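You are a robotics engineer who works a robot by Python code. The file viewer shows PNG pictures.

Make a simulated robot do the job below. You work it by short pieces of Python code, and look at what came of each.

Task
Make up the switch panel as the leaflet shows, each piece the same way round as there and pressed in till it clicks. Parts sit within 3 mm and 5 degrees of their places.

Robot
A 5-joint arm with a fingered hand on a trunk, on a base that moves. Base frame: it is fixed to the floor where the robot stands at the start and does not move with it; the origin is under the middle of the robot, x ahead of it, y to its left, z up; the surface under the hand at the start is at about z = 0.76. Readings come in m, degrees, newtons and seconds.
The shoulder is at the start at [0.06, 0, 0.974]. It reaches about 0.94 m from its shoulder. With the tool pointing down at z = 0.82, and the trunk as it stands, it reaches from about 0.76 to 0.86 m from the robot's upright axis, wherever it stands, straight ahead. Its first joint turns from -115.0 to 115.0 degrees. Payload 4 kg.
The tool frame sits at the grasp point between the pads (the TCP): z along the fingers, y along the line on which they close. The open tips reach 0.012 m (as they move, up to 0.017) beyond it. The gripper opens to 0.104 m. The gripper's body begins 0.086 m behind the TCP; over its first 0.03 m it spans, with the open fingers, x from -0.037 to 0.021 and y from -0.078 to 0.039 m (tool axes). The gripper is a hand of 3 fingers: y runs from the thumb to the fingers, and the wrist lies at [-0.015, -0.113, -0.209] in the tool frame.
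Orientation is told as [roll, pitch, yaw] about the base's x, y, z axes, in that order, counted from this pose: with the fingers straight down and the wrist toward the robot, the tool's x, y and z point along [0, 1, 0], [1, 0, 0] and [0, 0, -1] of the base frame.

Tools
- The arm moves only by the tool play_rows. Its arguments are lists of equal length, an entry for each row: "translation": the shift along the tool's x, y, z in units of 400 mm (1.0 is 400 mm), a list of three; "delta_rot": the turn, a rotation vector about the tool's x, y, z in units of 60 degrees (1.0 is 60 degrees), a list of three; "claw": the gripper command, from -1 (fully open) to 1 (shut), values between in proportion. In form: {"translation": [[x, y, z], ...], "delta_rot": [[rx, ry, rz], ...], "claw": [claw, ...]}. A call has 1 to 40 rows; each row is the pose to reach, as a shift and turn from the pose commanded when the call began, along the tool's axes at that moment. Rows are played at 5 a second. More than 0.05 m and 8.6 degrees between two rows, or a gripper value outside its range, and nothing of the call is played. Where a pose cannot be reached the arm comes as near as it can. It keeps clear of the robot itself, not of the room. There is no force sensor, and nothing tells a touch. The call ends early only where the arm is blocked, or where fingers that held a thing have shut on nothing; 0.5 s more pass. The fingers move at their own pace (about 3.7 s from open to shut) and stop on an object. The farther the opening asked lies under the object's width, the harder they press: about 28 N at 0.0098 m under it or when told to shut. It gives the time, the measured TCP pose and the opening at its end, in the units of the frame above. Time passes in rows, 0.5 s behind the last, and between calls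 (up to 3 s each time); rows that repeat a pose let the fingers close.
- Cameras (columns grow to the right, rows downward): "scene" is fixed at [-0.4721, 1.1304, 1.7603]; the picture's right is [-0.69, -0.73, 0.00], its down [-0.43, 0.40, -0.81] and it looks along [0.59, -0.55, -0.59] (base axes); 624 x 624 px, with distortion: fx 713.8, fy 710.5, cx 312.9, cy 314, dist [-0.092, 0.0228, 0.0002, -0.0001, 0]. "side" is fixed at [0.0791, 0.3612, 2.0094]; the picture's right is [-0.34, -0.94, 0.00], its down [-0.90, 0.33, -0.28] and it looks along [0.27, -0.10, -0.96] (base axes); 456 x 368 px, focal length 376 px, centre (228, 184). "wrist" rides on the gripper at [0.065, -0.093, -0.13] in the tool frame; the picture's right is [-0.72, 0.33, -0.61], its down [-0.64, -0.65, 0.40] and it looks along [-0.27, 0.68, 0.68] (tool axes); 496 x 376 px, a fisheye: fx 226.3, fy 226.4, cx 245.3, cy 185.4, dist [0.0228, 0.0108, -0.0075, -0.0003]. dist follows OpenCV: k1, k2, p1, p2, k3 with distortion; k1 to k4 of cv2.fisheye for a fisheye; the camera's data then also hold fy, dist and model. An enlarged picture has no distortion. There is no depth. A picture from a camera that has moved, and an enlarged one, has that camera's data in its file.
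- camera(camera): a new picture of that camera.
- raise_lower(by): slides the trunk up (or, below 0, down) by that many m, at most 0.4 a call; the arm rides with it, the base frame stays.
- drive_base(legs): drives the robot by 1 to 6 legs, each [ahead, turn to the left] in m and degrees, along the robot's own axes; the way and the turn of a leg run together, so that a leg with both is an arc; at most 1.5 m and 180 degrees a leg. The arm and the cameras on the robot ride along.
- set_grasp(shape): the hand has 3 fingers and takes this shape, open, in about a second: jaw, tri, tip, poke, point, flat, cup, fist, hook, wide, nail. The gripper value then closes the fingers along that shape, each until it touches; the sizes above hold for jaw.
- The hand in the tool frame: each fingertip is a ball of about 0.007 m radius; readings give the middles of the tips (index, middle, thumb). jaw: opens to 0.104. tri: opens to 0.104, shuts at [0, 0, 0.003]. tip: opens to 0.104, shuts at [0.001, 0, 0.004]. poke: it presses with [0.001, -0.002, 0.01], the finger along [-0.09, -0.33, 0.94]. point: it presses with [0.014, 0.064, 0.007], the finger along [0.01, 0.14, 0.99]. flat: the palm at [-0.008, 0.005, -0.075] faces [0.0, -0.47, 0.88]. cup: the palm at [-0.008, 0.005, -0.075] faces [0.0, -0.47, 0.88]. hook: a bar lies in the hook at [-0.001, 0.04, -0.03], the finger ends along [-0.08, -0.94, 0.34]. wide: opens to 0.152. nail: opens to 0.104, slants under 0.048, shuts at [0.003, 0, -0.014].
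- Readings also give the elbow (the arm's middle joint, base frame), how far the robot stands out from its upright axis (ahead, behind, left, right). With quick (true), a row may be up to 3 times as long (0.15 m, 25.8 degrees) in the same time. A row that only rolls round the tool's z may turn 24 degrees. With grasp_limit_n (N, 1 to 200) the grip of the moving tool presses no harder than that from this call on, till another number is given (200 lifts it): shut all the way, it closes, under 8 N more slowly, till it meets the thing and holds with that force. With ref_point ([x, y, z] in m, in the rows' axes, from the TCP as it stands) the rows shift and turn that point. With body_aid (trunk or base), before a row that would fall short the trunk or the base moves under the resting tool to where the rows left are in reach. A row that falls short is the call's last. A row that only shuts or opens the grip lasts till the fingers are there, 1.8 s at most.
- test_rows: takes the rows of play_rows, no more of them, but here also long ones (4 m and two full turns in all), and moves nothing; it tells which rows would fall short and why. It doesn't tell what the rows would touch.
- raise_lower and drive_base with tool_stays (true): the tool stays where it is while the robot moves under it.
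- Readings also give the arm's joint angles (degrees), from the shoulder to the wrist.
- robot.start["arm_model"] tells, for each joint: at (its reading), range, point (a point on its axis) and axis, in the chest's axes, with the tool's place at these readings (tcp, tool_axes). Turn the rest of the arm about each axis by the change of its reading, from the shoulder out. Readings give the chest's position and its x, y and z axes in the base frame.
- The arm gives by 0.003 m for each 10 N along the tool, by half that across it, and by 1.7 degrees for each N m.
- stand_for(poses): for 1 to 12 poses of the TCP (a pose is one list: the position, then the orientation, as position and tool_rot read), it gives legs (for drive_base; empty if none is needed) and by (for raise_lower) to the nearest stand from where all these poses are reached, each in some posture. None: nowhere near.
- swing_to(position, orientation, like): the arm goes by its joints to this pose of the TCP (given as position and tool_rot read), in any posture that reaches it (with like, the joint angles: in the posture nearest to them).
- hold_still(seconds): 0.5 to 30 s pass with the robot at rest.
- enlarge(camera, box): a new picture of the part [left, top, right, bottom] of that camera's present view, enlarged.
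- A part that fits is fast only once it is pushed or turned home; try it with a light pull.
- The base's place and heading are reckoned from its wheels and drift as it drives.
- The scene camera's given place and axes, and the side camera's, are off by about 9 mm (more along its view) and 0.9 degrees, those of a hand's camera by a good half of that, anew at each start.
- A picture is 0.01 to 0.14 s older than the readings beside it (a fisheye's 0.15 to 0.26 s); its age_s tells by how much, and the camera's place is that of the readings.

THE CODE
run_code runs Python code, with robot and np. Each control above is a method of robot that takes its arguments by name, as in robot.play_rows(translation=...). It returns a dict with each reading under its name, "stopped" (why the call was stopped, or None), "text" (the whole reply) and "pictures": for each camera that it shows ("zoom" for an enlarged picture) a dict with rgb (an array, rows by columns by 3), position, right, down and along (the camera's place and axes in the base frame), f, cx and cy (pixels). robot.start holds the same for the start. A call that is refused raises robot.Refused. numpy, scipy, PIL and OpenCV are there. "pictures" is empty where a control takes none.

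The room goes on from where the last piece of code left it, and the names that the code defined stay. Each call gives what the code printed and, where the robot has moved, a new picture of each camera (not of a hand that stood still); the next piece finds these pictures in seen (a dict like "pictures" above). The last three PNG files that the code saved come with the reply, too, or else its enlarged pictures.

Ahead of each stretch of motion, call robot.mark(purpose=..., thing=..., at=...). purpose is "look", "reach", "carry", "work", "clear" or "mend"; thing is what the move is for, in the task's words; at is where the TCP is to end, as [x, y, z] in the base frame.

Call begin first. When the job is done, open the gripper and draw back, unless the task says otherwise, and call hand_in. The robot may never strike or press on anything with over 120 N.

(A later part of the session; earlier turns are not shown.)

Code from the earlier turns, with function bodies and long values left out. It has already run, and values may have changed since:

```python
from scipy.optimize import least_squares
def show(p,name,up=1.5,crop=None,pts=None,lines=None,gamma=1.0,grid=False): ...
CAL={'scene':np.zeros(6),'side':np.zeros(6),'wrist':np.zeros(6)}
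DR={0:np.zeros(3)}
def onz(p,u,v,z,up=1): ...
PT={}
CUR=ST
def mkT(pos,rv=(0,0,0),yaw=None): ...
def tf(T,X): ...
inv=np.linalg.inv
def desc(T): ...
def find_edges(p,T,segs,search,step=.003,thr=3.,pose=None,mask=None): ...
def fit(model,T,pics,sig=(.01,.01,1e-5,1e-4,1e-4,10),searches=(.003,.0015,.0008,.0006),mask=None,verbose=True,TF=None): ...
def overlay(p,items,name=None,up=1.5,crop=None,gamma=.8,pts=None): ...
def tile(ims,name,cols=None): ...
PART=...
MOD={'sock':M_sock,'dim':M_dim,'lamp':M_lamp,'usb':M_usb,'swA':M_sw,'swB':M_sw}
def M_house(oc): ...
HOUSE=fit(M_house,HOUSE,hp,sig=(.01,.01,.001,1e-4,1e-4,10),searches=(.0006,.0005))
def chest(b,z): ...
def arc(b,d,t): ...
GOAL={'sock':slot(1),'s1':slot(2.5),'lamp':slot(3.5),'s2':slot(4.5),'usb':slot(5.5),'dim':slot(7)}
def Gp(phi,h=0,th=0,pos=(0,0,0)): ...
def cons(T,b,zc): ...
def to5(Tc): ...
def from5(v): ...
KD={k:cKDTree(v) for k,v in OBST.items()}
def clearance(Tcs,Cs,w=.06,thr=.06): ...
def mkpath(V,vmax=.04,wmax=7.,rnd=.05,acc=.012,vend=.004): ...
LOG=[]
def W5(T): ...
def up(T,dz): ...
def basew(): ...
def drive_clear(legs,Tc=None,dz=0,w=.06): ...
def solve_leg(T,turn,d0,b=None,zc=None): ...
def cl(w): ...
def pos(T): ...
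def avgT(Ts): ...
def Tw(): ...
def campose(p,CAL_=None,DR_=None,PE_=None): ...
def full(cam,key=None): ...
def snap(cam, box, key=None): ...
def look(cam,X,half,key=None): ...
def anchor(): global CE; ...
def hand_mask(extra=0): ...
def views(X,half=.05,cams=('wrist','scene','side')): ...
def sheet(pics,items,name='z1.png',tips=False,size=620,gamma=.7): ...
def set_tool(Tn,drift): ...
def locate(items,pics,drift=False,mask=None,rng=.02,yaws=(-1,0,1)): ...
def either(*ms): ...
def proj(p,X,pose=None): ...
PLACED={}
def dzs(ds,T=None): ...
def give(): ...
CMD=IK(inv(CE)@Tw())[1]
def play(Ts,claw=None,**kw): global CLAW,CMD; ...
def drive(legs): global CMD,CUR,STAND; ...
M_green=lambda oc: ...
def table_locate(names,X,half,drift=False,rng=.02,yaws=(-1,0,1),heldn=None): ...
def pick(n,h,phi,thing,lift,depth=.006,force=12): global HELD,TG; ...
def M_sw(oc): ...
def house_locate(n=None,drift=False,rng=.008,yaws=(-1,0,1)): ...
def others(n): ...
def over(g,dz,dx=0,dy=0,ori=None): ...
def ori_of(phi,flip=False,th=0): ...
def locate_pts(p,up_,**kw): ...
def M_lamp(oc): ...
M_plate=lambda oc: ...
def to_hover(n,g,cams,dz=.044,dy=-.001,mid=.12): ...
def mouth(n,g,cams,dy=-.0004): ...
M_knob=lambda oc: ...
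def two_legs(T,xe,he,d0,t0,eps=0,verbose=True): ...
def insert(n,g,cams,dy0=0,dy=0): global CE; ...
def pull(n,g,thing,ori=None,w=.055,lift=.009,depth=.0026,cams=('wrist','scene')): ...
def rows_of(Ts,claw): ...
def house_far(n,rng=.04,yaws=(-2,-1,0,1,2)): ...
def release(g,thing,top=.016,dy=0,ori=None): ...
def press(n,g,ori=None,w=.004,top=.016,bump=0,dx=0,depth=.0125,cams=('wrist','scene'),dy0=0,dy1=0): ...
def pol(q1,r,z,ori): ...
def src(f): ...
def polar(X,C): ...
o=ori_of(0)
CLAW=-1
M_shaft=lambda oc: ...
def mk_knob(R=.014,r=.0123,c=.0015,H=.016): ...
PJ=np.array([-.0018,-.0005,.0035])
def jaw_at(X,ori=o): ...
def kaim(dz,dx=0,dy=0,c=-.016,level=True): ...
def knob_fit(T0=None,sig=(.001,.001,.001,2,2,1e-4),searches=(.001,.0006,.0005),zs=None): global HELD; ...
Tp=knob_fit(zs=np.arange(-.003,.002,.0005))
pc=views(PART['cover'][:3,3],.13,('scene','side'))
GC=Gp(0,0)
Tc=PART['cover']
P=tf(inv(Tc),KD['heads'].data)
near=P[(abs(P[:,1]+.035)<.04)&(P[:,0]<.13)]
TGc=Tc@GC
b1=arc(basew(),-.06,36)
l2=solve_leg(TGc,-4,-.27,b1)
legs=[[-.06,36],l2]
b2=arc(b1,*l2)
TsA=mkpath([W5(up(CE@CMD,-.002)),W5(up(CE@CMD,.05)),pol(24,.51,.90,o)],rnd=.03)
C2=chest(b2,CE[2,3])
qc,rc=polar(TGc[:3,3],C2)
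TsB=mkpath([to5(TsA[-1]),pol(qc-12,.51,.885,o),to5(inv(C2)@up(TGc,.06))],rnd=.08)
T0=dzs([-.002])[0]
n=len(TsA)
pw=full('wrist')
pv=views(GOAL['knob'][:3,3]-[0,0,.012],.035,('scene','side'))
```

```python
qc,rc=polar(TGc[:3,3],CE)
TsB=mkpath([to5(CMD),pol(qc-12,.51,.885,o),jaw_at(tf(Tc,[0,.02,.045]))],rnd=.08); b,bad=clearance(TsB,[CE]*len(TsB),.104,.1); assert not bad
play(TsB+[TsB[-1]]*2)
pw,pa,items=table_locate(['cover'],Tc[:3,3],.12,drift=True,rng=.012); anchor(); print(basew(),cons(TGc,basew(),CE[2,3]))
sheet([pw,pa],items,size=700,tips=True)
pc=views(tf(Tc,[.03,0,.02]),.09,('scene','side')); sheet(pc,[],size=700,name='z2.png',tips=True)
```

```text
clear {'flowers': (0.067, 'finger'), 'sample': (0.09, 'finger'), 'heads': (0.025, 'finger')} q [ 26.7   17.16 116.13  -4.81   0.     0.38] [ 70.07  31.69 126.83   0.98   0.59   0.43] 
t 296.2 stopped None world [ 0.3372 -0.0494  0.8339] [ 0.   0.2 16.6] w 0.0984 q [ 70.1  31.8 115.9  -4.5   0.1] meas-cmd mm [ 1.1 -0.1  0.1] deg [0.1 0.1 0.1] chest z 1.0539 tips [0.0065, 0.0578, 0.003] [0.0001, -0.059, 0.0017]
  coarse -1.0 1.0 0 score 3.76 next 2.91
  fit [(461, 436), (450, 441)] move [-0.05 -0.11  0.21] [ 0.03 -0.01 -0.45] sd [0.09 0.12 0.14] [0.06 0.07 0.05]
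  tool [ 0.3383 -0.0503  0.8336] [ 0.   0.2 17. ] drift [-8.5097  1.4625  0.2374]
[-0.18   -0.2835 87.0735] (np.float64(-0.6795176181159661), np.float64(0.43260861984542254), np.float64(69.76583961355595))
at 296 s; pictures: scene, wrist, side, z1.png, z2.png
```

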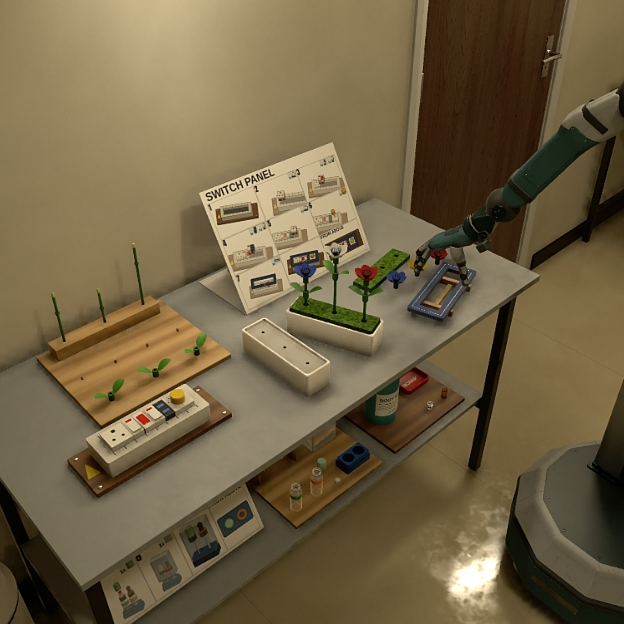

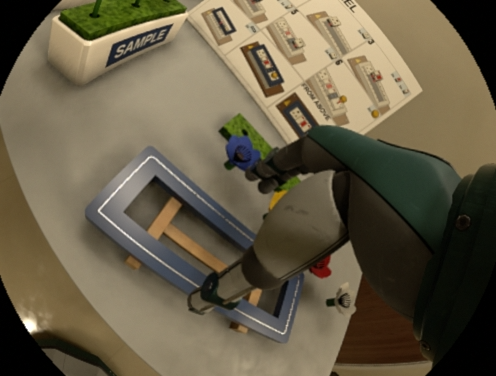

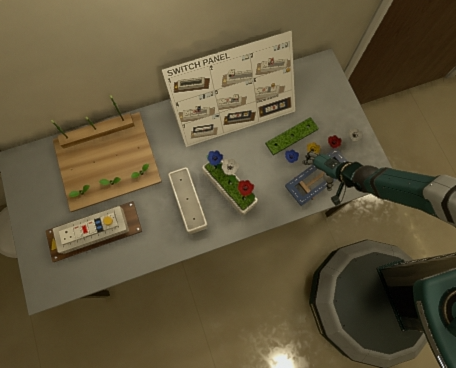

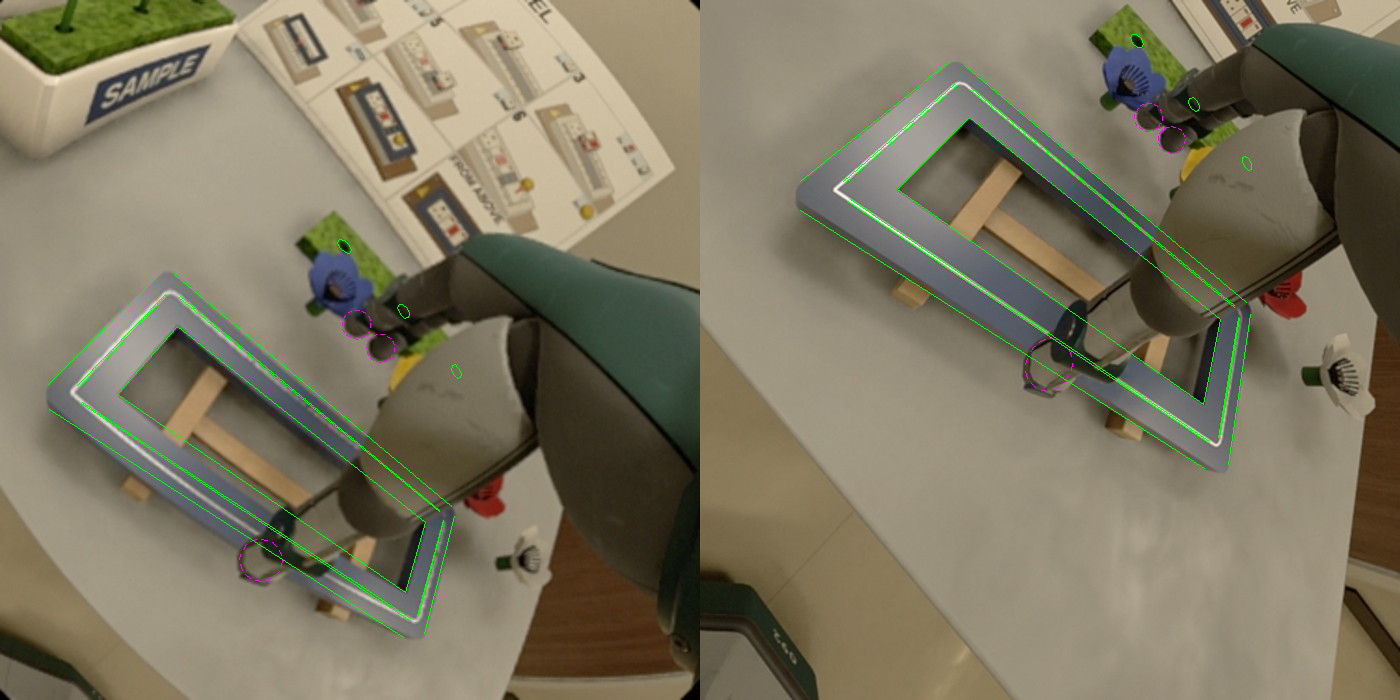

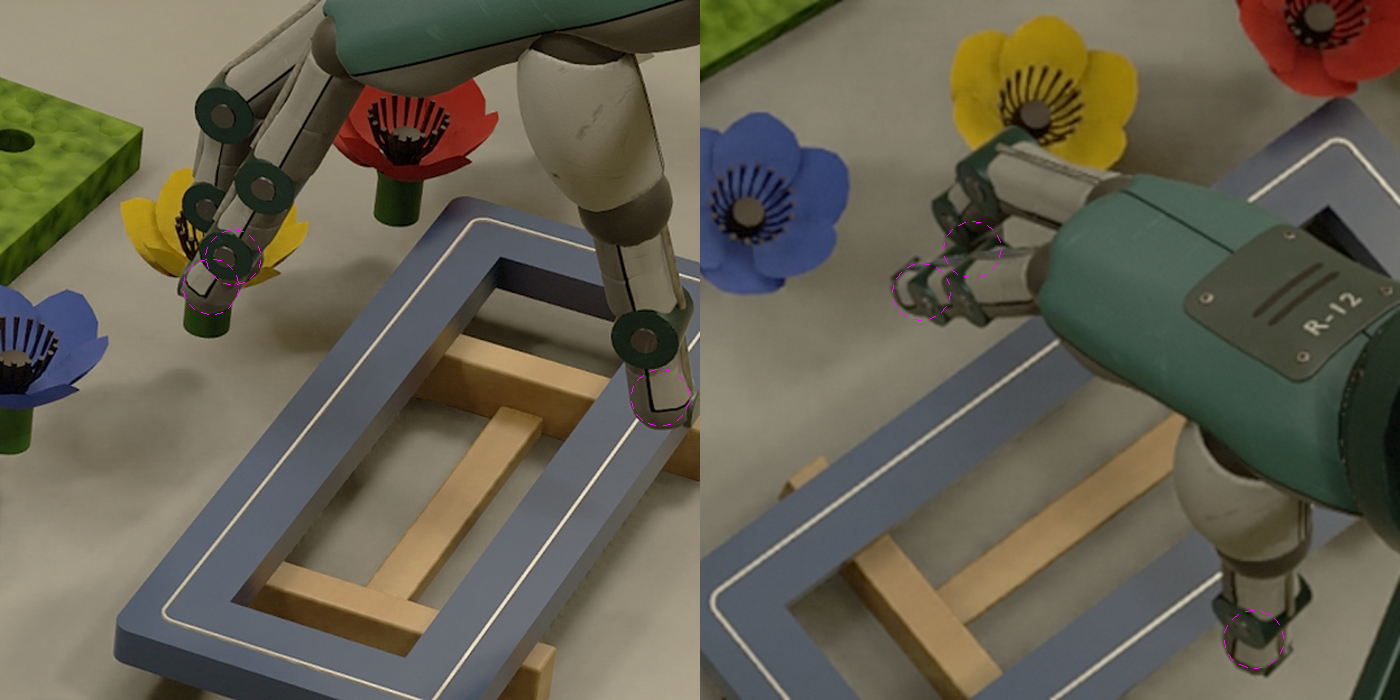

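```python
oc_=ori_of(-.5)
Ts=mkpath([to5(CMD),jaw_at(tf(Tc,[0,.0105,.022]),oc_),jaw_at(tf(Tc,[0,.0105,-.0052]),oc_)],vmax=.016,rnd=.012,vend=.003); print(desc(CE@Ts[-1]))
robot.mark(purpose='reach',thing='cover frame',at=pos(CE@Ts[-1]))
play(Ts+[Ts[-1]]*4,[CLAW]*(len(Ts)+1)+[1,1,1],grasp_limit_n=18); print(CUR['fingertips'])
def cover_fit(T0,cams=('wrist','scene','side'),sig=(.002,.002,.002,2,2,2),mask=None,searches=(.003,.0015,.0008,.0005),show_=True):
    pc=views(T0[:3,3],.13,cams); m=hand_mask(.001) if mask is None else either(hand_mask(.001),mask)
    Tp=fit(MOD['cover'],T0,pc,sig=sig,mask=m,searches=searches); print('  cover',desc(Tp),'| in hand',desc(inv(Tw())@Tp))
    if show_: sheet(pc,[(MOD['cover'],Tp)],size=600)
    return Tp
Tp=cover_fit(Tc); HELD=inv(Tw())@Tp
sheet(views(Tw()[:3,3]+[0.01,0,.01],.08,('scene','side')),[],size=700,name='z2.png')
```

```text
pos [ 0.3389 -0.0583  0.7836] rpy [-179.8     0.5   106.89]
t 299.0 stopped None world [ 0.3384 -0.0575  0.7835] [-0.6  0.  16.9] w 0.0825 q [ 70.9  38.7 115.5 -11.3  -0.8] meas-cmd mm [-0.5  0.9 -0.1] deg [-0.2 -0.1 -0. ] chest z 1.0539 tips [0.0064, 0.0493, 0.0041] [-0.0002, -0.0489, 0.0036]
[[0.0064, 0.0493, 0.0041], [-0.0113, 0.0501, 0.0043], [-0.0002, -0.0489, 0.0036]]
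  fit [(445, 380), (497, 484), (445, 398)] move [1.1  0.59 0.89] [ 0.21 -0.25  0.1 ] sd [0.05 0.09 0.11] [0.05 0.1  0.03]
  cover pos [ 0.3428 -0.0694  0.7862] rpy [ 0.21 -0.25 16.73] | in hand pos [-0.0127  0.0007 -0.0026] rpy [-179.23    0.25   90.19]
at 299 s; pictures: scene, wrist, side, z1.png, z2.png
```

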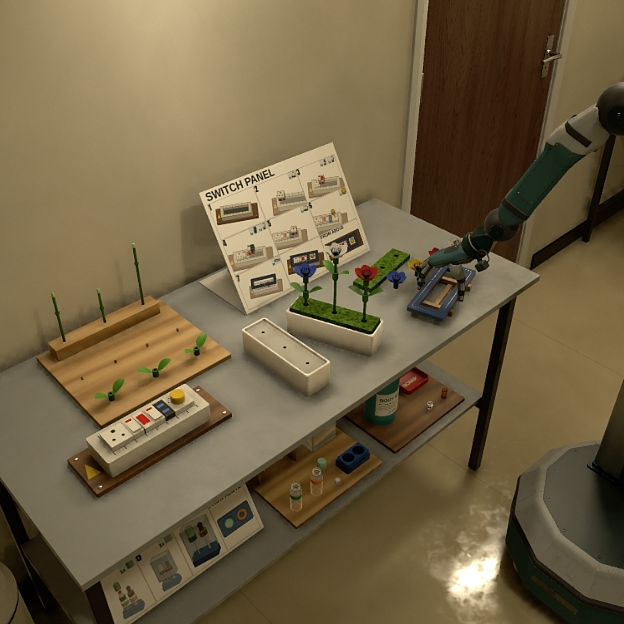

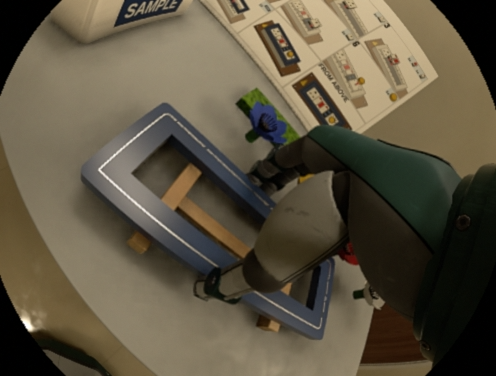

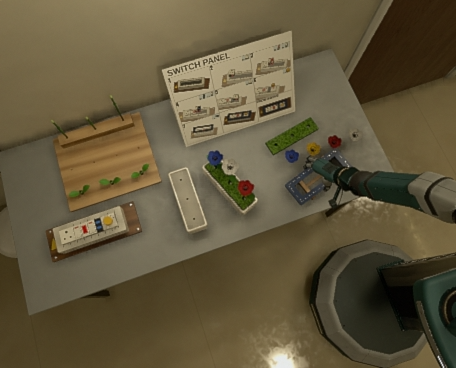

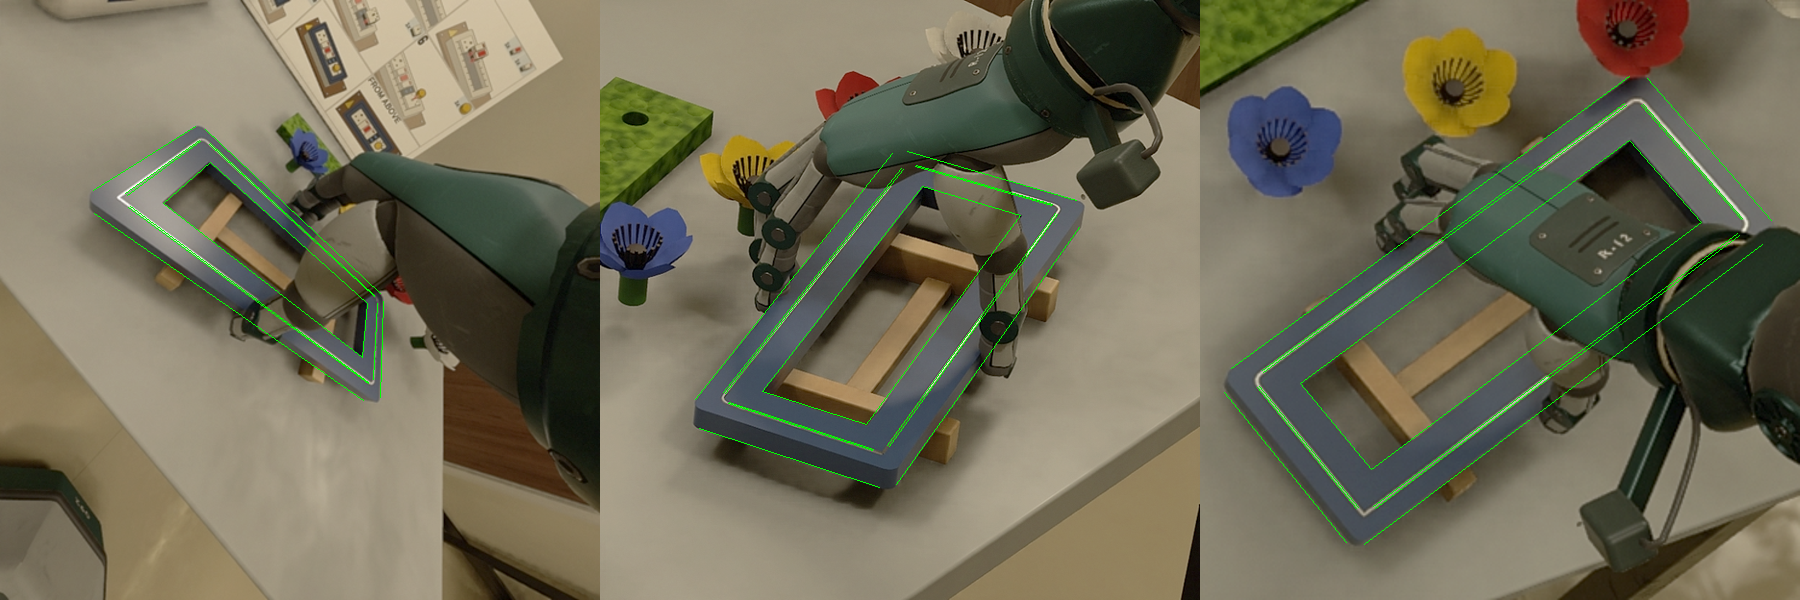

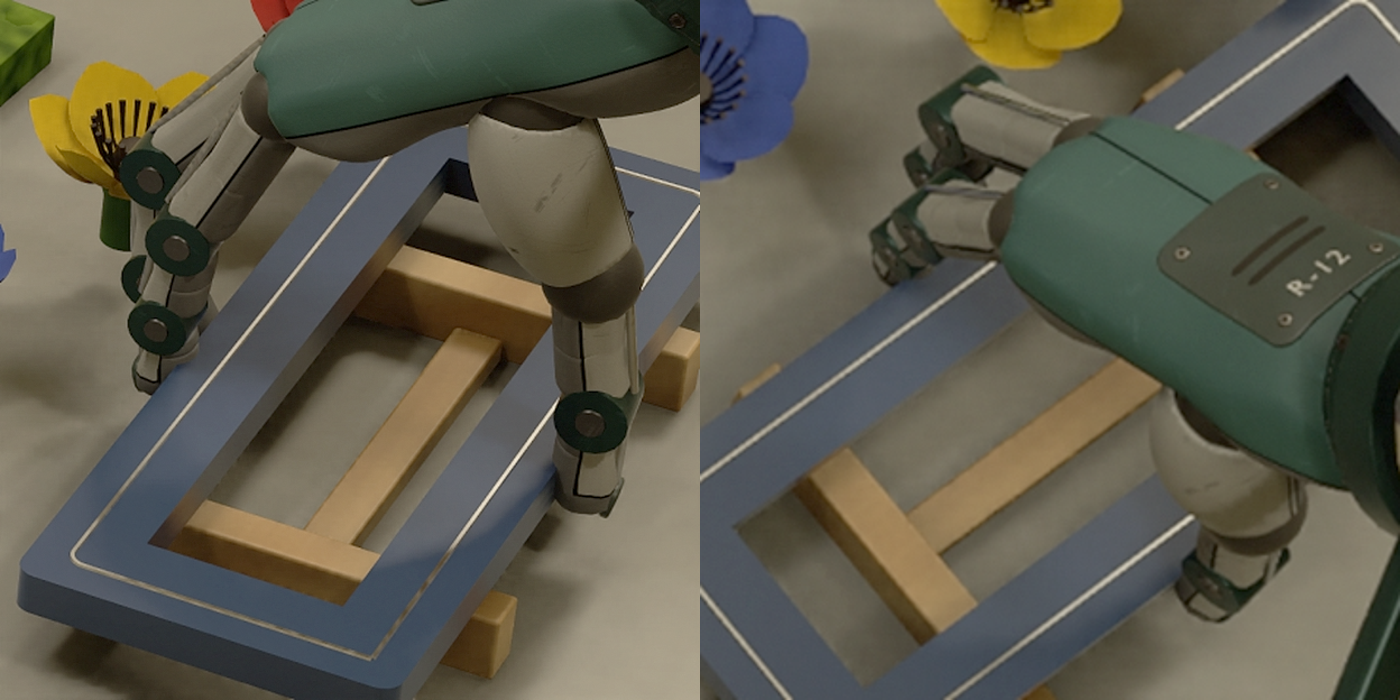

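```python
anchor()
def sh(dx,dz): T=CE@CMD; T=T.copy(); T[:3,3]+=Tc[:3,0]*dx+[0,0,dz]; return np.r_[tf(inv(CE),T[:3,3]),to5(CMD)[3:]]
robot.mark(purpose='carry',thing='cover frame',at=pos(GOAL['cover']@inv(HELD)))
T1=[from5(sh(*d)) for d in((-.001,.002),(-.005,.004),(-.011,.007),(-.017,.013))]
Ts=T1+mkpath([sh(-.017,.013),sh(-.03,.06),pol(76,.50,1.08,oc_)],rnd=.04,acc=.014); b,bad=clearance(Ts,[CE]*len(Ts),.09,.1); assert not bad
play(Ts+[Ts[-1]]*2); print(CUR['fingertips'])
Tp=cover_fit(Tw()@HELD,cams=('wrist',),sig=(.001,.001,.001,4,2,2),searches=(.005,.003,.0015,.0008,.0005)); HELD=inv(Tw())@Tp
anchor(); l3=solve_leg(GOAL['cover']@inv(HELD),-6,.9)
```

```text
clear {'heads': (0.016, 'finger')} q [ 70.85   1.29 111.53 -11.61  -0.83   0.4 ] [ 77.67  38.21 122.71  30.18  -0.82   0.45] 
t 302.6 stopped None world [ 0.3117 -0.1267  1.0816] [-0.7 -0.1 10.2] w 0.0841 q [ 77.6   1.1 111.6  30.3  -0.9] meas-cmd mm [-0.7 -0.   1.7] deg [-0.1 -0.1 -0.1] chest z 1.0539 tips [0.0056, 0.0491, 0.0033] [0.0009, -0.0496, 0.0034]
[[0.0056, 0.0491, 0.0033], [-0.0113, 0.0501, 0.0043], [0.0009, -0.0496, 0.0034]]
  fit [(443, 409)] move [ 0.34  0.95 -0.92] [-0.23 -1.01  0.78] sd [0.19 0.24 0.28] [0.27 0.42 0.15]
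  cover pos [ 0.3148 -0.1381  1.0834] rpy [-0.13 -1.35 10.82] | in hand pos [-0.0118  0.0011 -0.0016] rpy [-179.47    1.27   89.43]
  leg 0.946 -6 -> [-0.0865  0.6567 81.2304] e,dist,q1 [ 0.     0.391 82.761] pen [0.     0.0316 0.     0.    ]
at 303 s; pictures: scene, wrist, side, z1.png
```

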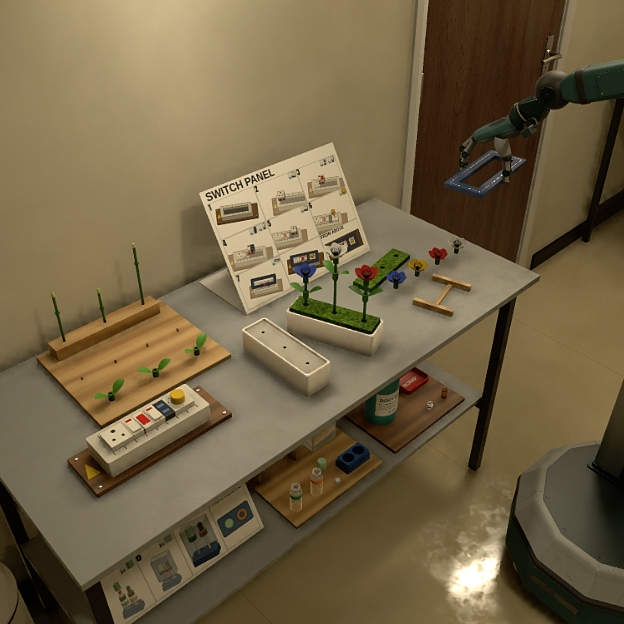

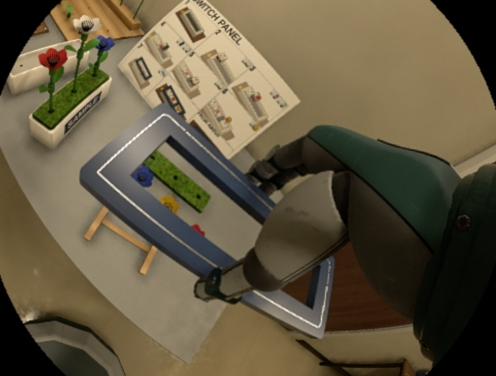

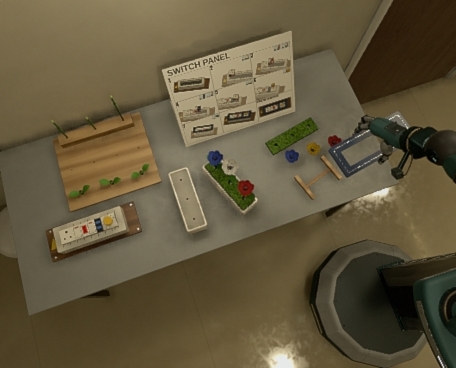

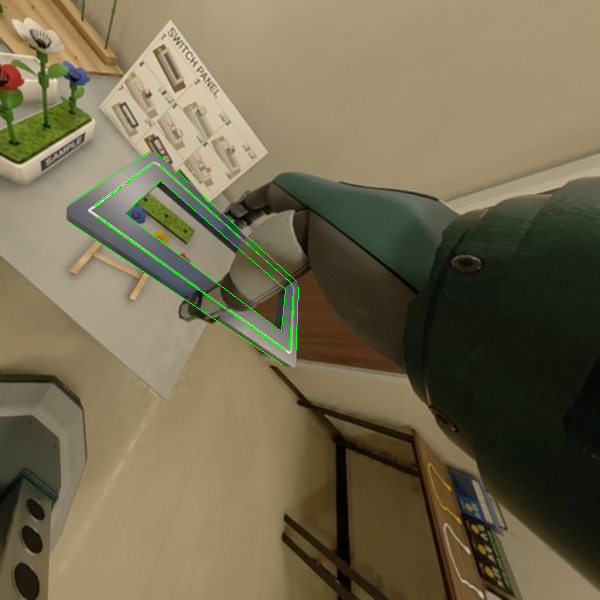

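```python
def cover_held(show_=False):
    global HELD
    ps=[full('wrist'),snap('wrist',[75,90,275,290]),snap('wrist',[235,240,345,350])]
    Tp=fit(MOD['cover'],Tw()@HELD,ps,sig=(.001,.001,.001,2,2,2),mask=hand_mask(.001),searches=(.0015,.0008,.0005)); HELD=inv(Tw())@Tp; print('  cover',desc(Tp),'| in hand',desc(HELD))
    if show_: sheet(ps[1:],[(MOD['cover'],Tp)],size=700,name='z2.png')
    return Tp
Tp=cover_held(True)
Tq=cover_fit(Tp,cams=('scene','side'),sig=(.004,.004,.004,2,2,2),searches=(.005,.003,.0015,.0008,.0005))
l3=solve_leg(GOAL['cover']@inv(HELD),-6,.9); print(desc(GOAL['cover']),desc(HOUSE))
for s in sorted(DR): print(s,(DR[s]*[1e3,1e3,57.3]).round(1),end='; ')
prev=None
for r in LOG:
    b=r.get('robot x, y, heading')
    if b and (prev is None or np.abs(np.array(b)-prev)[:2].max()>.02): print(b,end='; ')
    prev=np.array(b) if b else prev
```

```text
fit [(443, 415), (343, 270), (99, 64)] move [ 0.01  0.24 -0.29] [-0.07  0.37 -0.09] sd [0.06 0.1  0.09] [0.1  0.14 0.05]
  cover pos [ 0.3148 -0.1378  1.0831] rpy [-0.2  -0.98 10.73] | in hand pos [-0.0115  0.0011 -0.0014] rpy [-179.54    0.9    89.51]
  fit [(540, 529), (363, 311)] move [-0.96 -1.21  0.72] [ 0.88  0.53 -1.15] sd [0.07 0.13 0.09] [0.04 0.07 0.04]
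  cover pos [ 0.3141 -0.1392  1.0838] rpy [ 0.69 -0.44  9.58] | in hand pos [-0.0128  0.0002 -0.0021] rpy [-178.65    0.35   90.66]
  leg 0.944 -6 -> [-0.0868  0.6547 81.2304] e,dist,q1 [ 0.     0.39  82.562] pen [0.     0.0316 0.     0.    ]
pos [0.4229 0.7055 0.8196] rpy [ 0.   0.  -0.2] pos [0.4229 0.7055 0.8096] rpy [ 0.   0.  -0.2]
0 [0. 0. 0.]; 1 [-0.5  4.1  0.3]; 2 [0.3 5.4 0.4]; 3 [-2.9 -4.5  0.4]; 4 [1.2 3.8 0.1]; 5 [-10.8 -10.1   0.1]; 6 [-6.6 10.9 -0.1]; 7 [-3.7  6.2  0.2]; 8 [-6.4 11.4  0.2]; 9 [-5.8 10.1  0.2]; 10 [-7.2  7.1  0. ]; 11 [-9.1  5.1 -0.2]; 12 [-8.5  1.5  0.2]; [0.0013, 0.0048, 0.1]; [-0.0305, 0.4268, 93.8]; [-0.0412, 0.5448, 98.6]; [-0.0545, 0.0271, 78.3]; [0.0481, 0.4696, 75.9]; [-0.1105, -0.7593, 103.0]; [-0.1439, 0.8325, 78.7]; [-0.0682, -0.0903, 109.7]; [0.0473, 0.5804, 78.9]; [0.0263, 0.4264, 86.1]; [-0.0119, 0.224, 58.3]; [-0.1517, 0.0211, 55.3]; [-0.1743, -0.2851, 86.9];
at 303 s; pictures: z2.png, z1.png
```

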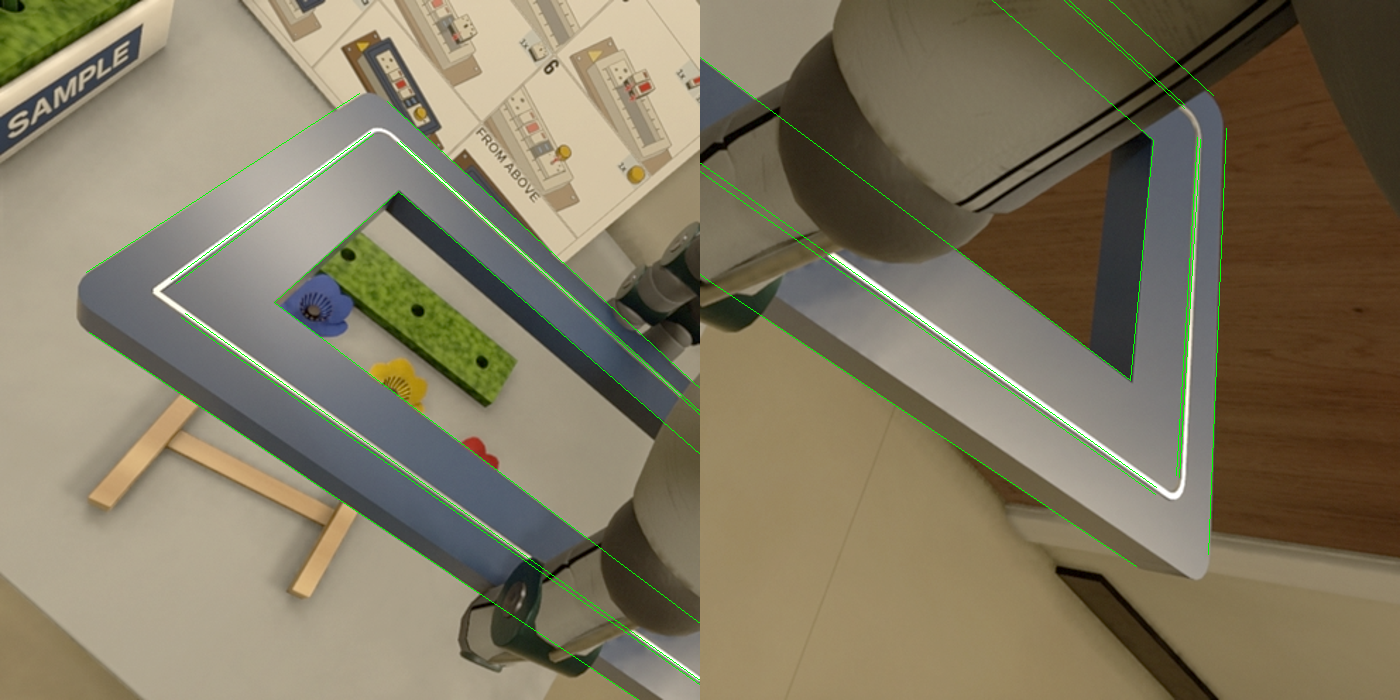

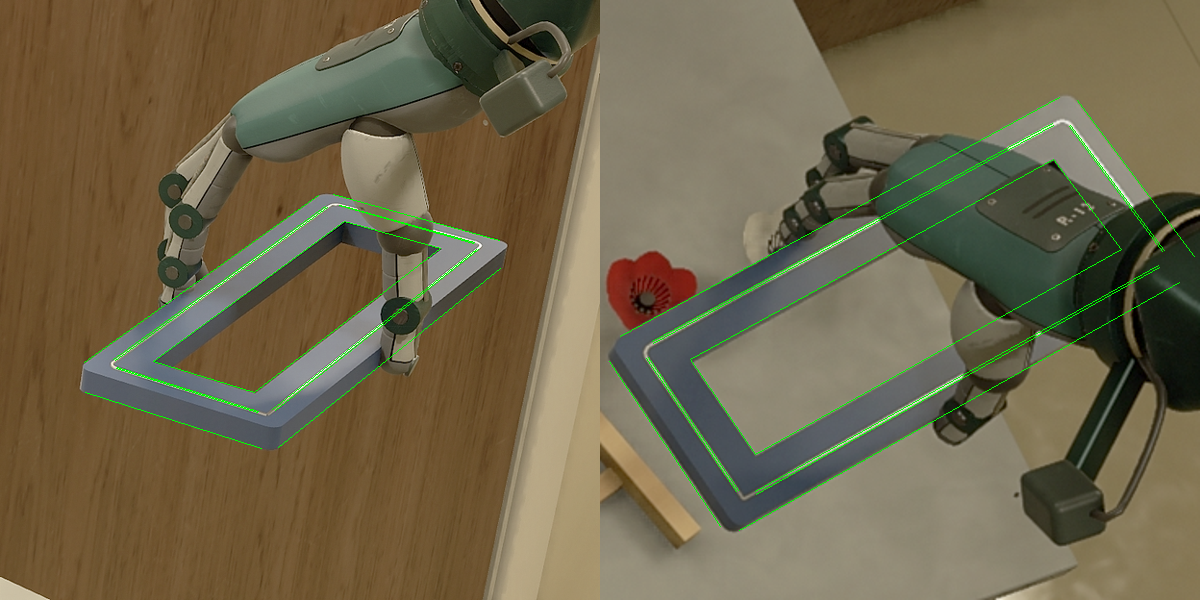

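```python
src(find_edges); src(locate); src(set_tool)
CP=dict(a=.023,b=.0908,A=.045,B=.1155,t=.010,la=.0363,lb=.1062,lz=.0003,lw=.0006)
def cover_segs(c,oc):
    s=[]; N=np.array
    for k in(1,-1):
        s.append((N([k*c['a'],-.088,0]),N([k*c['a'],.088,0]),1.)); s.append((N([-.021,k*c['b'],0]),N([.021,k*c['b'],0]),1.))
        for e in(-1,1):
            s.append((N([k*c['la']+e*c['lw'],-.1,c['lz']]),N([k*c['la']+e*c['lw'],.1,c['lz']]),.5)); s.append((N([-.032,k*c['lb']+e*c['lw'],c['lz']]),N([.032,k*c['lb']+e*c['lw'],c['lz']]),.5))
        z=-c['t'] if k*oc[0]>.045 else 0; s.append((N([k*c['A'],-.108,z]),N([k*c['A'],.108,z]),1.))
        z=-c['t'] if k*oc[1]>.1155 else 0; s.append((N([-.038,k*c['B'],z]),N([.038,k*c['B'],z]),1.))
    return s
```

```text
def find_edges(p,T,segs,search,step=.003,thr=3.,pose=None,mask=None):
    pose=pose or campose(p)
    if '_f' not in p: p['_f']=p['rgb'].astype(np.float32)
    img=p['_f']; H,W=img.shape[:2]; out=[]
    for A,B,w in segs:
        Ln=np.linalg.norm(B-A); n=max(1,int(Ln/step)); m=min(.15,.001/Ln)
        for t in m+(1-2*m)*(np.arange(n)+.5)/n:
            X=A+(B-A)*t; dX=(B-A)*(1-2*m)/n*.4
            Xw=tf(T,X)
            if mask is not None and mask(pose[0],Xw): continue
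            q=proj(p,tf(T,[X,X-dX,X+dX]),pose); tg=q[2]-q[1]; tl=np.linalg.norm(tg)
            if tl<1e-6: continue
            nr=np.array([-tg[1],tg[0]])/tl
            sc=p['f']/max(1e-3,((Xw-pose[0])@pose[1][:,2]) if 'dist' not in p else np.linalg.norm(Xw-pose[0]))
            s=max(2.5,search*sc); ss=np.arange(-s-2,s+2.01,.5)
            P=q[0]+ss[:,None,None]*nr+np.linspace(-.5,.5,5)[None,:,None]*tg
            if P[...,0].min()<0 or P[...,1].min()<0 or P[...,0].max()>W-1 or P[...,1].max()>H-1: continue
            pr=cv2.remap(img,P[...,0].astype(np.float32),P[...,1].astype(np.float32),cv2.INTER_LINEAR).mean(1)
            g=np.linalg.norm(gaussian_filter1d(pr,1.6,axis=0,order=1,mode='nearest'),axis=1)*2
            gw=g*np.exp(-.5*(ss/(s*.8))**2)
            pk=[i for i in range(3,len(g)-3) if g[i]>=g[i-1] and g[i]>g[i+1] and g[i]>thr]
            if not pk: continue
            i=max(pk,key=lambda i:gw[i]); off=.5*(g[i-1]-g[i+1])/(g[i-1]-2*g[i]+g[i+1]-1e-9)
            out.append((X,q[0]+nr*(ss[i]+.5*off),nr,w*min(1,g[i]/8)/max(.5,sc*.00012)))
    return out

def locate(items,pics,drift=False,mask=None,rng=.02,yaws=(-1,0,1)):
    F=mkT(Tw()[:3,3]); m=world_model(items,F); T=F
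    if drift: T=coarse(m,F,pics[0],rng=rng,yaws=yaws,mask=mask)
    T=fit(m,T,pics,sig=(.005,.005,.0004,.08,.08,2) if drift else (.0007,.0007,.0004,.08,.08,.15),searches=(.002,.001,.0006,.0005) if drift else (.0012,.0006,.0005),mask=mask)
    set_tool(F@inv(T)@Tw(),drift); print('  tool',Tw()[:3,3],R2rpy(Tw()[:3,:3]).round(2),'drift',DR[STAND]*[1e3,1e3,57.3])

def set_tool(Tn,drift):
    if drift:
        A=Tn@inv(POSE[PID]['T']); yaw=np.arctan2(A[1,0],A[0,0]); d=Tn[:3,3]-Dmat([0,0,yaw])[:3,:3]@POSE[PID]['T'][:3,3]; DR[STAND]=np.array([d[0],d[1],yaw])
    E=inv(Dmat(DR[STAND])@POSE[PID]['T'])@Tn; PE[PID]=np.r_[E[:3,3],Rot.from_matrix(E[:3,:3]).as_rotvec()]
at 303 s; pictures: none, as the robot has not moved
```

```python
def cover_segs(c,oc,inner=False):
    s=[]; N=np.array
    for k in(1,-1):
        s.append((N([k*c['a'],-.088,0]),N([k*c['a'],.088,0]),1.)); s.append((N([-.021,k*c['b'],0]),N([.021,k*c['b'],0]),1.))
        z=-c['t'] if k*oc[0]>.045 else 0; s.append((N([k*c['A'],-.108,z]),N([k*c['A'],.108,z]),1.))
        z=-c['t'] if k*oc[1]>.1155 else 0; s.append((N([-.038,k*c['B'],z]),N([.038,k*c['B'],z]),1.))
    return s
psW=[snap('wrist',[75,90,275,290]),snap('wrist',[235,240,345,350]),snap('wrist',[75,95,195,215])]; psF=views(Tq[:3,3],.125,('scene','side'))
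keys=['a','b','A','B','t']; c=dict(CP); TW_,TF_=Tp.copy(),Tq.copy(); m=hand_mask(.002)
for srch in(.0015,.001,.0007,.0006):
    E=[]
    for p,T_,j in [(p,TW_,0) for p in psW]+[(p,TF_,1) for p in psF]:
        po=campose(p); oc=tf(inv(T_),po[0]); S0=cover_segs(c,oc); dS=[cover_segs({**c,k:c[k]+1e-3},oc) for k in keys]
        for i,sg in enumerate(S0):
            e=find_edges(p,T_,[sg],srch,pose=po,mask=m)
            if e: E.append((p,po,j,np.array([(d[i][0]-sg[0])*1e3 for d in dS]),[np.array([k[n] for k in e]) for n in range(4)]))
    def res(x):
        Ts_=[TW_@mkT(x[5:8],x[8:11]),TF_@mkT(x[11:14],x[14:17])]
        r=np.concatenate([((proj(p,tf(Ts_[j],e[0]+x[:5]@J),po)-e[1])*e[2]).sum(1)*e[3] for p,po,j,J,e in E]); return np.sign(r)*np.sqrt(2*np.log1p(r*r/2))
    s=least_squares(res,np.zeros(17),x_scale=1e-3); x=s.x
    for k,d in zip(keys,x): c[k]+=d
    TW_=TW_@mkT(x[5:8],x[8:11]); TF_=TF_@mkT(x[11:14],x[14:17])
    print({k:round(c[k]*1e3,2) for k in keys},'rms',s.fun.std().round(2),len(s.fun)); print(' W',desc(TW_),desc(inv(Tw())@TW_)); print(' F',desc(TF_))
sheet(psW,[(lambda oc:cover_segs(c,oc),TW_)],size=620)
```

```text
{'a': np.float64(23.23), 'b': np.float64(90.98), 'A': np.float64(45.01), 'B': np.float64(115.07), 't': np.float64(10.02)} rms 0.61 707
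 W pos [ 0.3146 -0.1378  1.0835] rpy [ 0.03 -0.28 10.83] pos [-0.0115  0.0009 -0.0018] rpy [-179.31    0.21   89.4 ]
 F pos [ 0.3141 -0.1393  1.0838] rpy [ 0.62 -0.33  9.5 ]
{'a': np.float64(23.25), 'b': np.float64(91.01), 'A': np.float64(45.03), 'B': np.float64(115.11), 't': np.float64(10.01)} rms 0.54 707
 W pos [ 0.3147 -0.1378  1.0835] rpy [ 0.03 -0.27 10.83] pos [-0.0115  0.001  -0.0017] rpy [-179.31    0.19   89.4 ]
 F pos [ 0.3142 -0.1393  1.0838] rpy [ 0.63 -0.3   9.52]
{'a': np.float64(23.25), 'b': np.float64(91.02), 'A': np.float64(45.03), 'B': np.float64(115.11), 't': np.float64(10.02)} rms 0.54 707
 W pos [ 0.3147 -0.1378  1.0835] rpy [ 0.03 -0.26 10.83] pos [-0.0115  0.001  -0.0017] rpy [-179.31    0.19   89.4 ]
 F pos [ 0.3142 -0.1393  1.0838] rpy [ 0.63 -0.3   9.52]
{'a': np.float64(23.25), 'b': np.float64(91.02), 'A': np.float64(45.03), 'B': np.float64(115.11), 't': np.float64(10.02)} rms 0.54 707
 W pos [ 0.3147 -0.1378  1.0835] rpy [ 0.03 -0.26 10.83] pos [-0.0115  0.001  -0.0017] rpy [-179.31    0.19   89.4 ]
 F pos [ 0.3142 -0.1393  1.0838] rpy [ 0.64 -0.3   9.52]
at 303 s; pictures: z1.png
```

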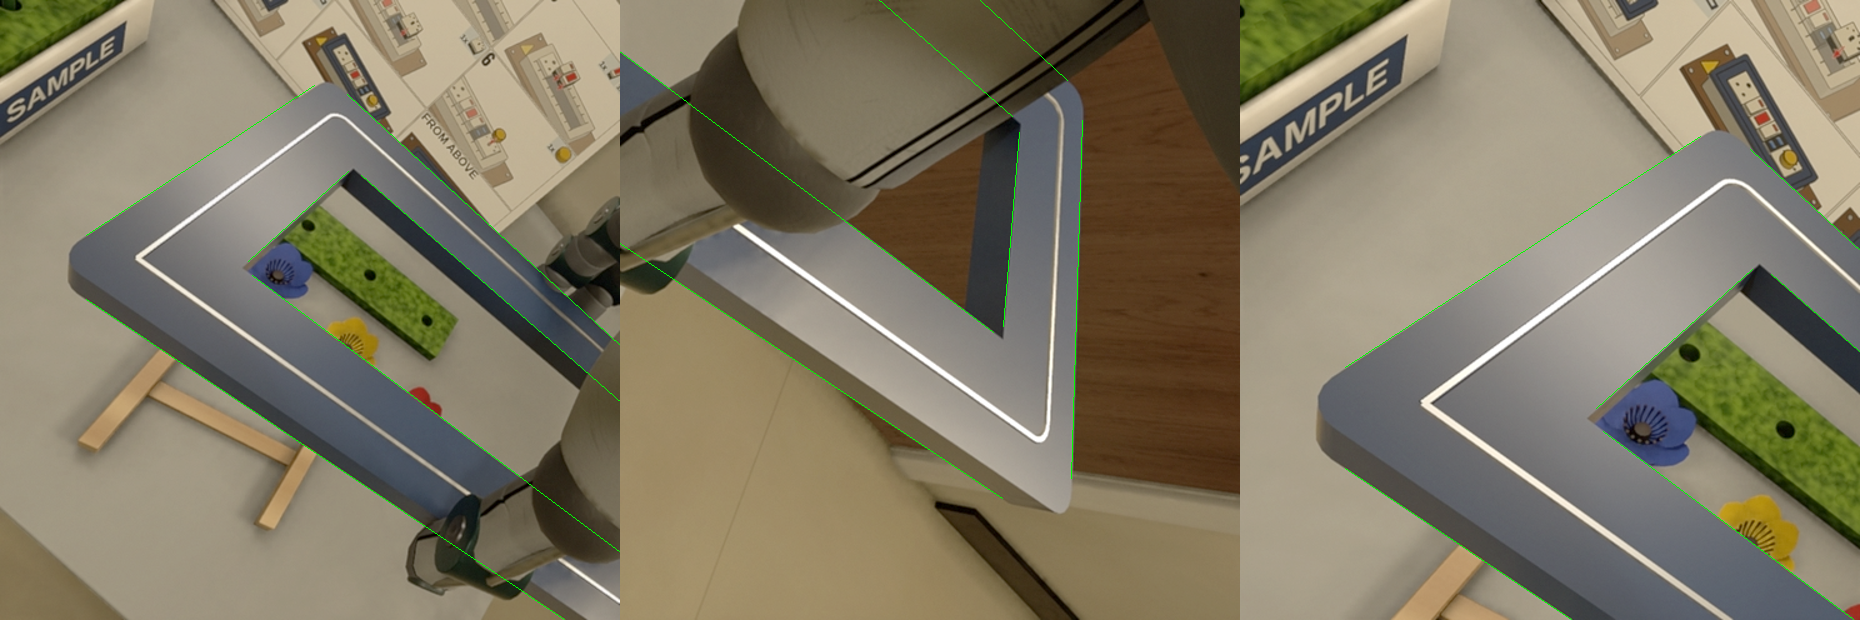

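```python
CP.update(a=.02325,b=.091,A=.045,B=.115,t=.010); MOD['cover']=lambda oc:cover_segs(CP,oc); HELD=inv(Tw())@TW_
pw=full('wrist'); names=list(PT); print({k:np.round(PT[k],4).tolist() for k in names})
ims=[]
for k in('lfTL','lfTR','g1','g3'):
    p=look('wrist',PT[k],.04); uv=proj(p,PT[k]); ims.append(show(p,None,1,pts=uv)); print(k,uv,p['f'],np.linalg.norm(campose(p)[0]-PT[k]))
tile(ims,'z1.png')
print(CAL)
```

```text
{'T_index0': [0.0059, 0.059, 0.0029], 'T_thumb0': [-0.0001, -0.0598, 0.0021], 'cv1': [0.3895, -0.1504, 0.7856], 'cv2': [0.3451, -0.1638, 0.7856], 'cv3': [0.2939, 0.0098, 0.7856], 'cv4': [0.3373, 0.0233, 0.7856], 'd1': [0.6388, -0.2779, 0.7916], 'd2': [0.6333, -0.2876, 0.7914], 'd3': [0.6234, -0.2925, 0.7915], 'd4': [0.6124, -0.2906, 0.7916], 'd5': [0.6044, -0.283, 0.7915], 'dc1': [0.6454, -0.2927, 0.7913], 'dc2': [0.6022, -0.2989, 0.7913], 'dc3': [0.5953, -0.2552, 0.7915], 'dc4': [0.6392, -0.2489, 0.7914], 'g1': [0.5032, 0.0226, 0.7738], 'g2': [0.5167, -0.0458, 0.7738], 'g3': [0.5302, -0.1146, 0.7738], 'hub': [0.4501, 0.0442, 1.2286], 'knob': [0.2786, 0.0982, 0.7752], 'la1': [0.5626, -0.2677, 0.7915], 'la2': [0.5356, -0.3031, 0.7912], 'la3': [0.5187, -0.2902, 0.791], 'la4': [0.5458, -0.2545, 0.7914], 'lfTL': [0.7569, 0.3229, 1.0248], 'lfTR': [0.7551, -0.0967, 1.024], 'oBL': [0.4458, 0.7954, 0.8096], 'oBR': [0.4451, 0.6151, 0.8096], 'oFL': [0.4006, 0.7955, 0.8096], 'oFR': [0.3998, 0.6151, 0.8095], 'pl1': [0.4796, 0.3787, 0.8134], 'pl2': [0.4095, 0.3786, 0.8133], 'scBL': [0.4669, 0.8431, 0.7724], 'scBR': [0.4663, 0.567, 0.7726], 'scFL': [0.379, 0.8437, 0.7725], 'scFR': [0.378, 0.5673, 0.7725], 'so1': [0.4484, 0.4805, 0.7913], 'so2': [0.4327, 0.4393, 0.7913], 'so3': [0.3907, 0.4551, 0.791], 'so4': [0.4069, 0.4963, 0.7914], 'soE': [0.431, 0.4637, 0.7915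], 'soL': [0.416, 0.4797, 0.7916], 'soR': [0.409, 0.4619, 0.7915], 'swAr': [0.3392, 0.0937, 0.7936], 'tBR': [0.808, -0.3356, 0.759], 'tFL': [0.2329, 0.9643, 0.7589], 'usb1': [0.6243, 0.3897, 0.7914], 'usb2': [0.6122, 0.4031, 0.7914], 'wbL': [0.5129, 0.7629, 0.7709], 'wbR': [0.5111, 0.4447, 0.7709], 'T_middle0': [-0.0113, 0.0591, 0.0038], 'T_p1': [0.0031, 0.0007, -0.1155], 'T_p2': [0.0031, -0.0244, -0.1335], 'T_p3': [-0.0217, -0.0238, -0.1332], 'T_p4': [-0.0215, 0.001, -0.1156], 'T_led': [0.0739, -0.0943, -0.1365], 'T_index2': [-0.0005, 0.0384, 0.0044], 'T_thumb2': [0.0012, -0.0408, 0.0025], 'pl3': [0.3396, 0.3784, 0.8133], 'h5E': [0.4306, 0.462, 0.8769], 'h5L': [0.4157, 0.4783, 0.8766], 'h5b': [0.4077, 0.495, 0.8483], 'h5c1': [0.4489, 0.4784, 0.876], 'h5c4': [0.4082, 0.4947, 0.8754], 'h5pin': [0.3889, 0.4836, 0.8932], 'h5w': [0.4077, 0.4949, 0.8645], 'lf3': [0.5608, 0.4989, 0.7879], 'tB0': [0.45, 0.6152, 0.8097], 'tB1': [0.4501, 0.6378, 0.8096], 'tB2': [0.4502, 0.6603, 0.8096], 'tF0': [0.3949, 0.6154, 0.8097], 'tF1': [0.395, 0.638, 0.8097]}
lfTL [[239.2389  67.1346]] 1850.3 0.7028636513558709
lfTR [[242.6974 259.6015]] 1850.3 0.5729546573248723
g1 [[259.4171 256.975 ]] 1850.3 0.5329326804657002
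g3 [[254.4155 248.5506]] 1850.3 0.5388690115854692
{'scene': array([-0.0011, -0.0018,  0.0029, -0.0101,  0.0011, -0.0012]), 'side': array([-0.0008, -0.0052,  0.001 , -0.0005,  0.0026, -0.0069]), 'wrist': array([ 0.0025,  0.0018,  0.006 , -0.0016,  0.0022, -0.0065])}
at 303 s; pictures: z1.png
```

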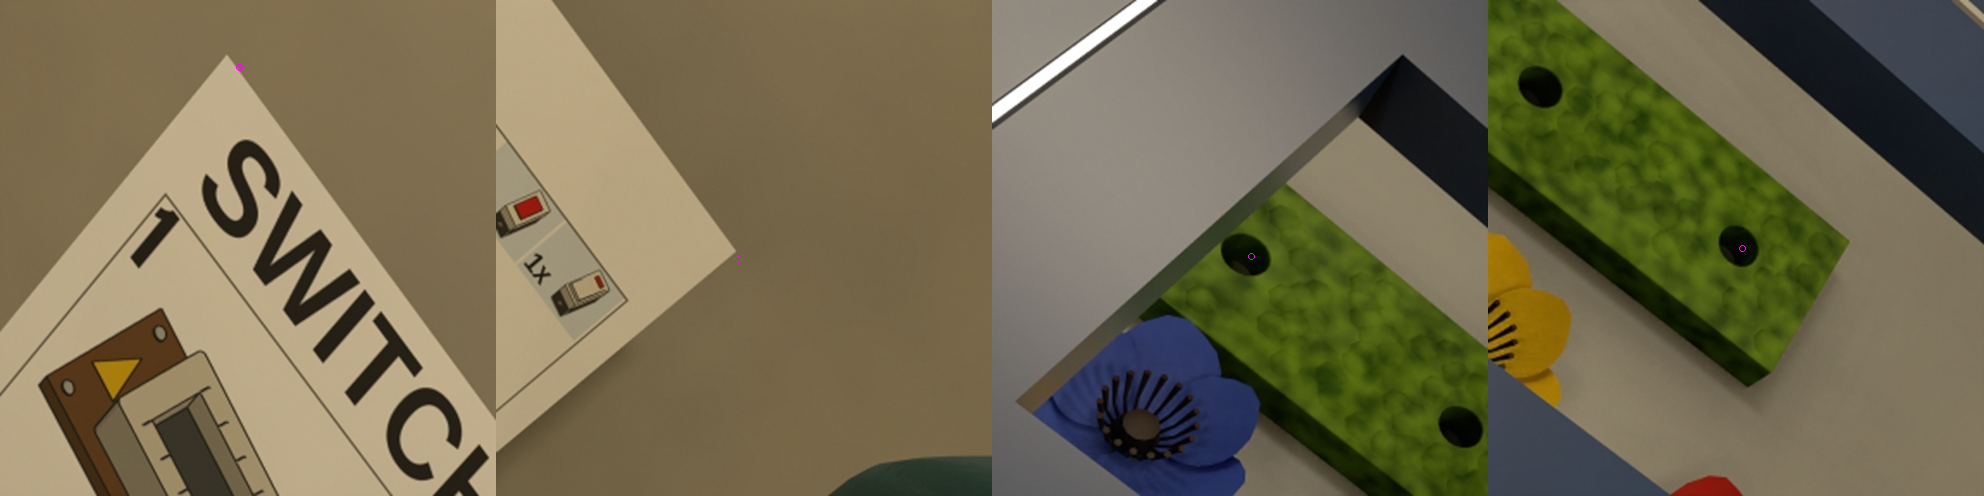

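```python
Tn=Tw().copy(); Tn[:3,:3]=mkT([0,0,0],yaw=-.45)[:3,:3]@Tn[:3,:3]; Tn[:3,3]+=[-.0004,-.0008,0]; set_tool(Tn,True); anchor()
Ta=avgT([TF_,TF_,TF_,Tw()@HELD]); Ta[:3,3]=(Tw()@HELD)[:3,3]; HELD=inv(Tw())@Ta; print(desc(HELD),basew())
l3=solve_leg(GOAL['cover']@inv(HELD),-6,.9); b,bad=drive_clear([l3],w=.09); assert not bad and all(v[0]>.04 for v in b.values())
drive([l3])
pw=full('wrist'); overlay(pw,[(M_house,HOUSE),(M_plate,HOUSE)],'z2.png',up=2)
pc=views((Tw()@HELD)[:3,3],.15,('scene','side')); sheet(pc,[(MOD['cover'],Tw()@HELD)],size=600)
```

```text
pos [-0.0115  0.001  -0.0017] rpy [-178.86    0.21   90.05] [-0.1832 -0.281  86.7804]
  leg 0.945 -6 -> [-0.0809  0.6583 80.7804] e,dist,q1 [ 0.     0.382 82.465] pen [0.     0.0332 0.     0.    ]
  ends [-0.0809  0.6583 80.7804]
  clear {} q [ 77.67   1.29 111.53  30.18  -0.83   0.45] [ 77.67   1.29 111.53  30.18  -0.83   0.45] 
  FK-CMD [0.4 1.  0.8]
t 307.6 stopped None world [0.4249 0.7449 1.0815] [-0.5 -0.1  3.1] w 0.0833 q [ 77.6   1.1 111.6  30.3  -0.9] meas-cmd mm [-0. -0. -0.] deg [ 0. -0.  0.] chest z 1.0548 tips [0.0056, 0.0491, 0.0033] [0.0004, -0.0501, 0.0027]
base [-0.0842  0.6504 80.0632] [-0.079, 0.649, 80.5]
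at 308 s; pictures: scene, wrist, side, z2.png, z1.png
```

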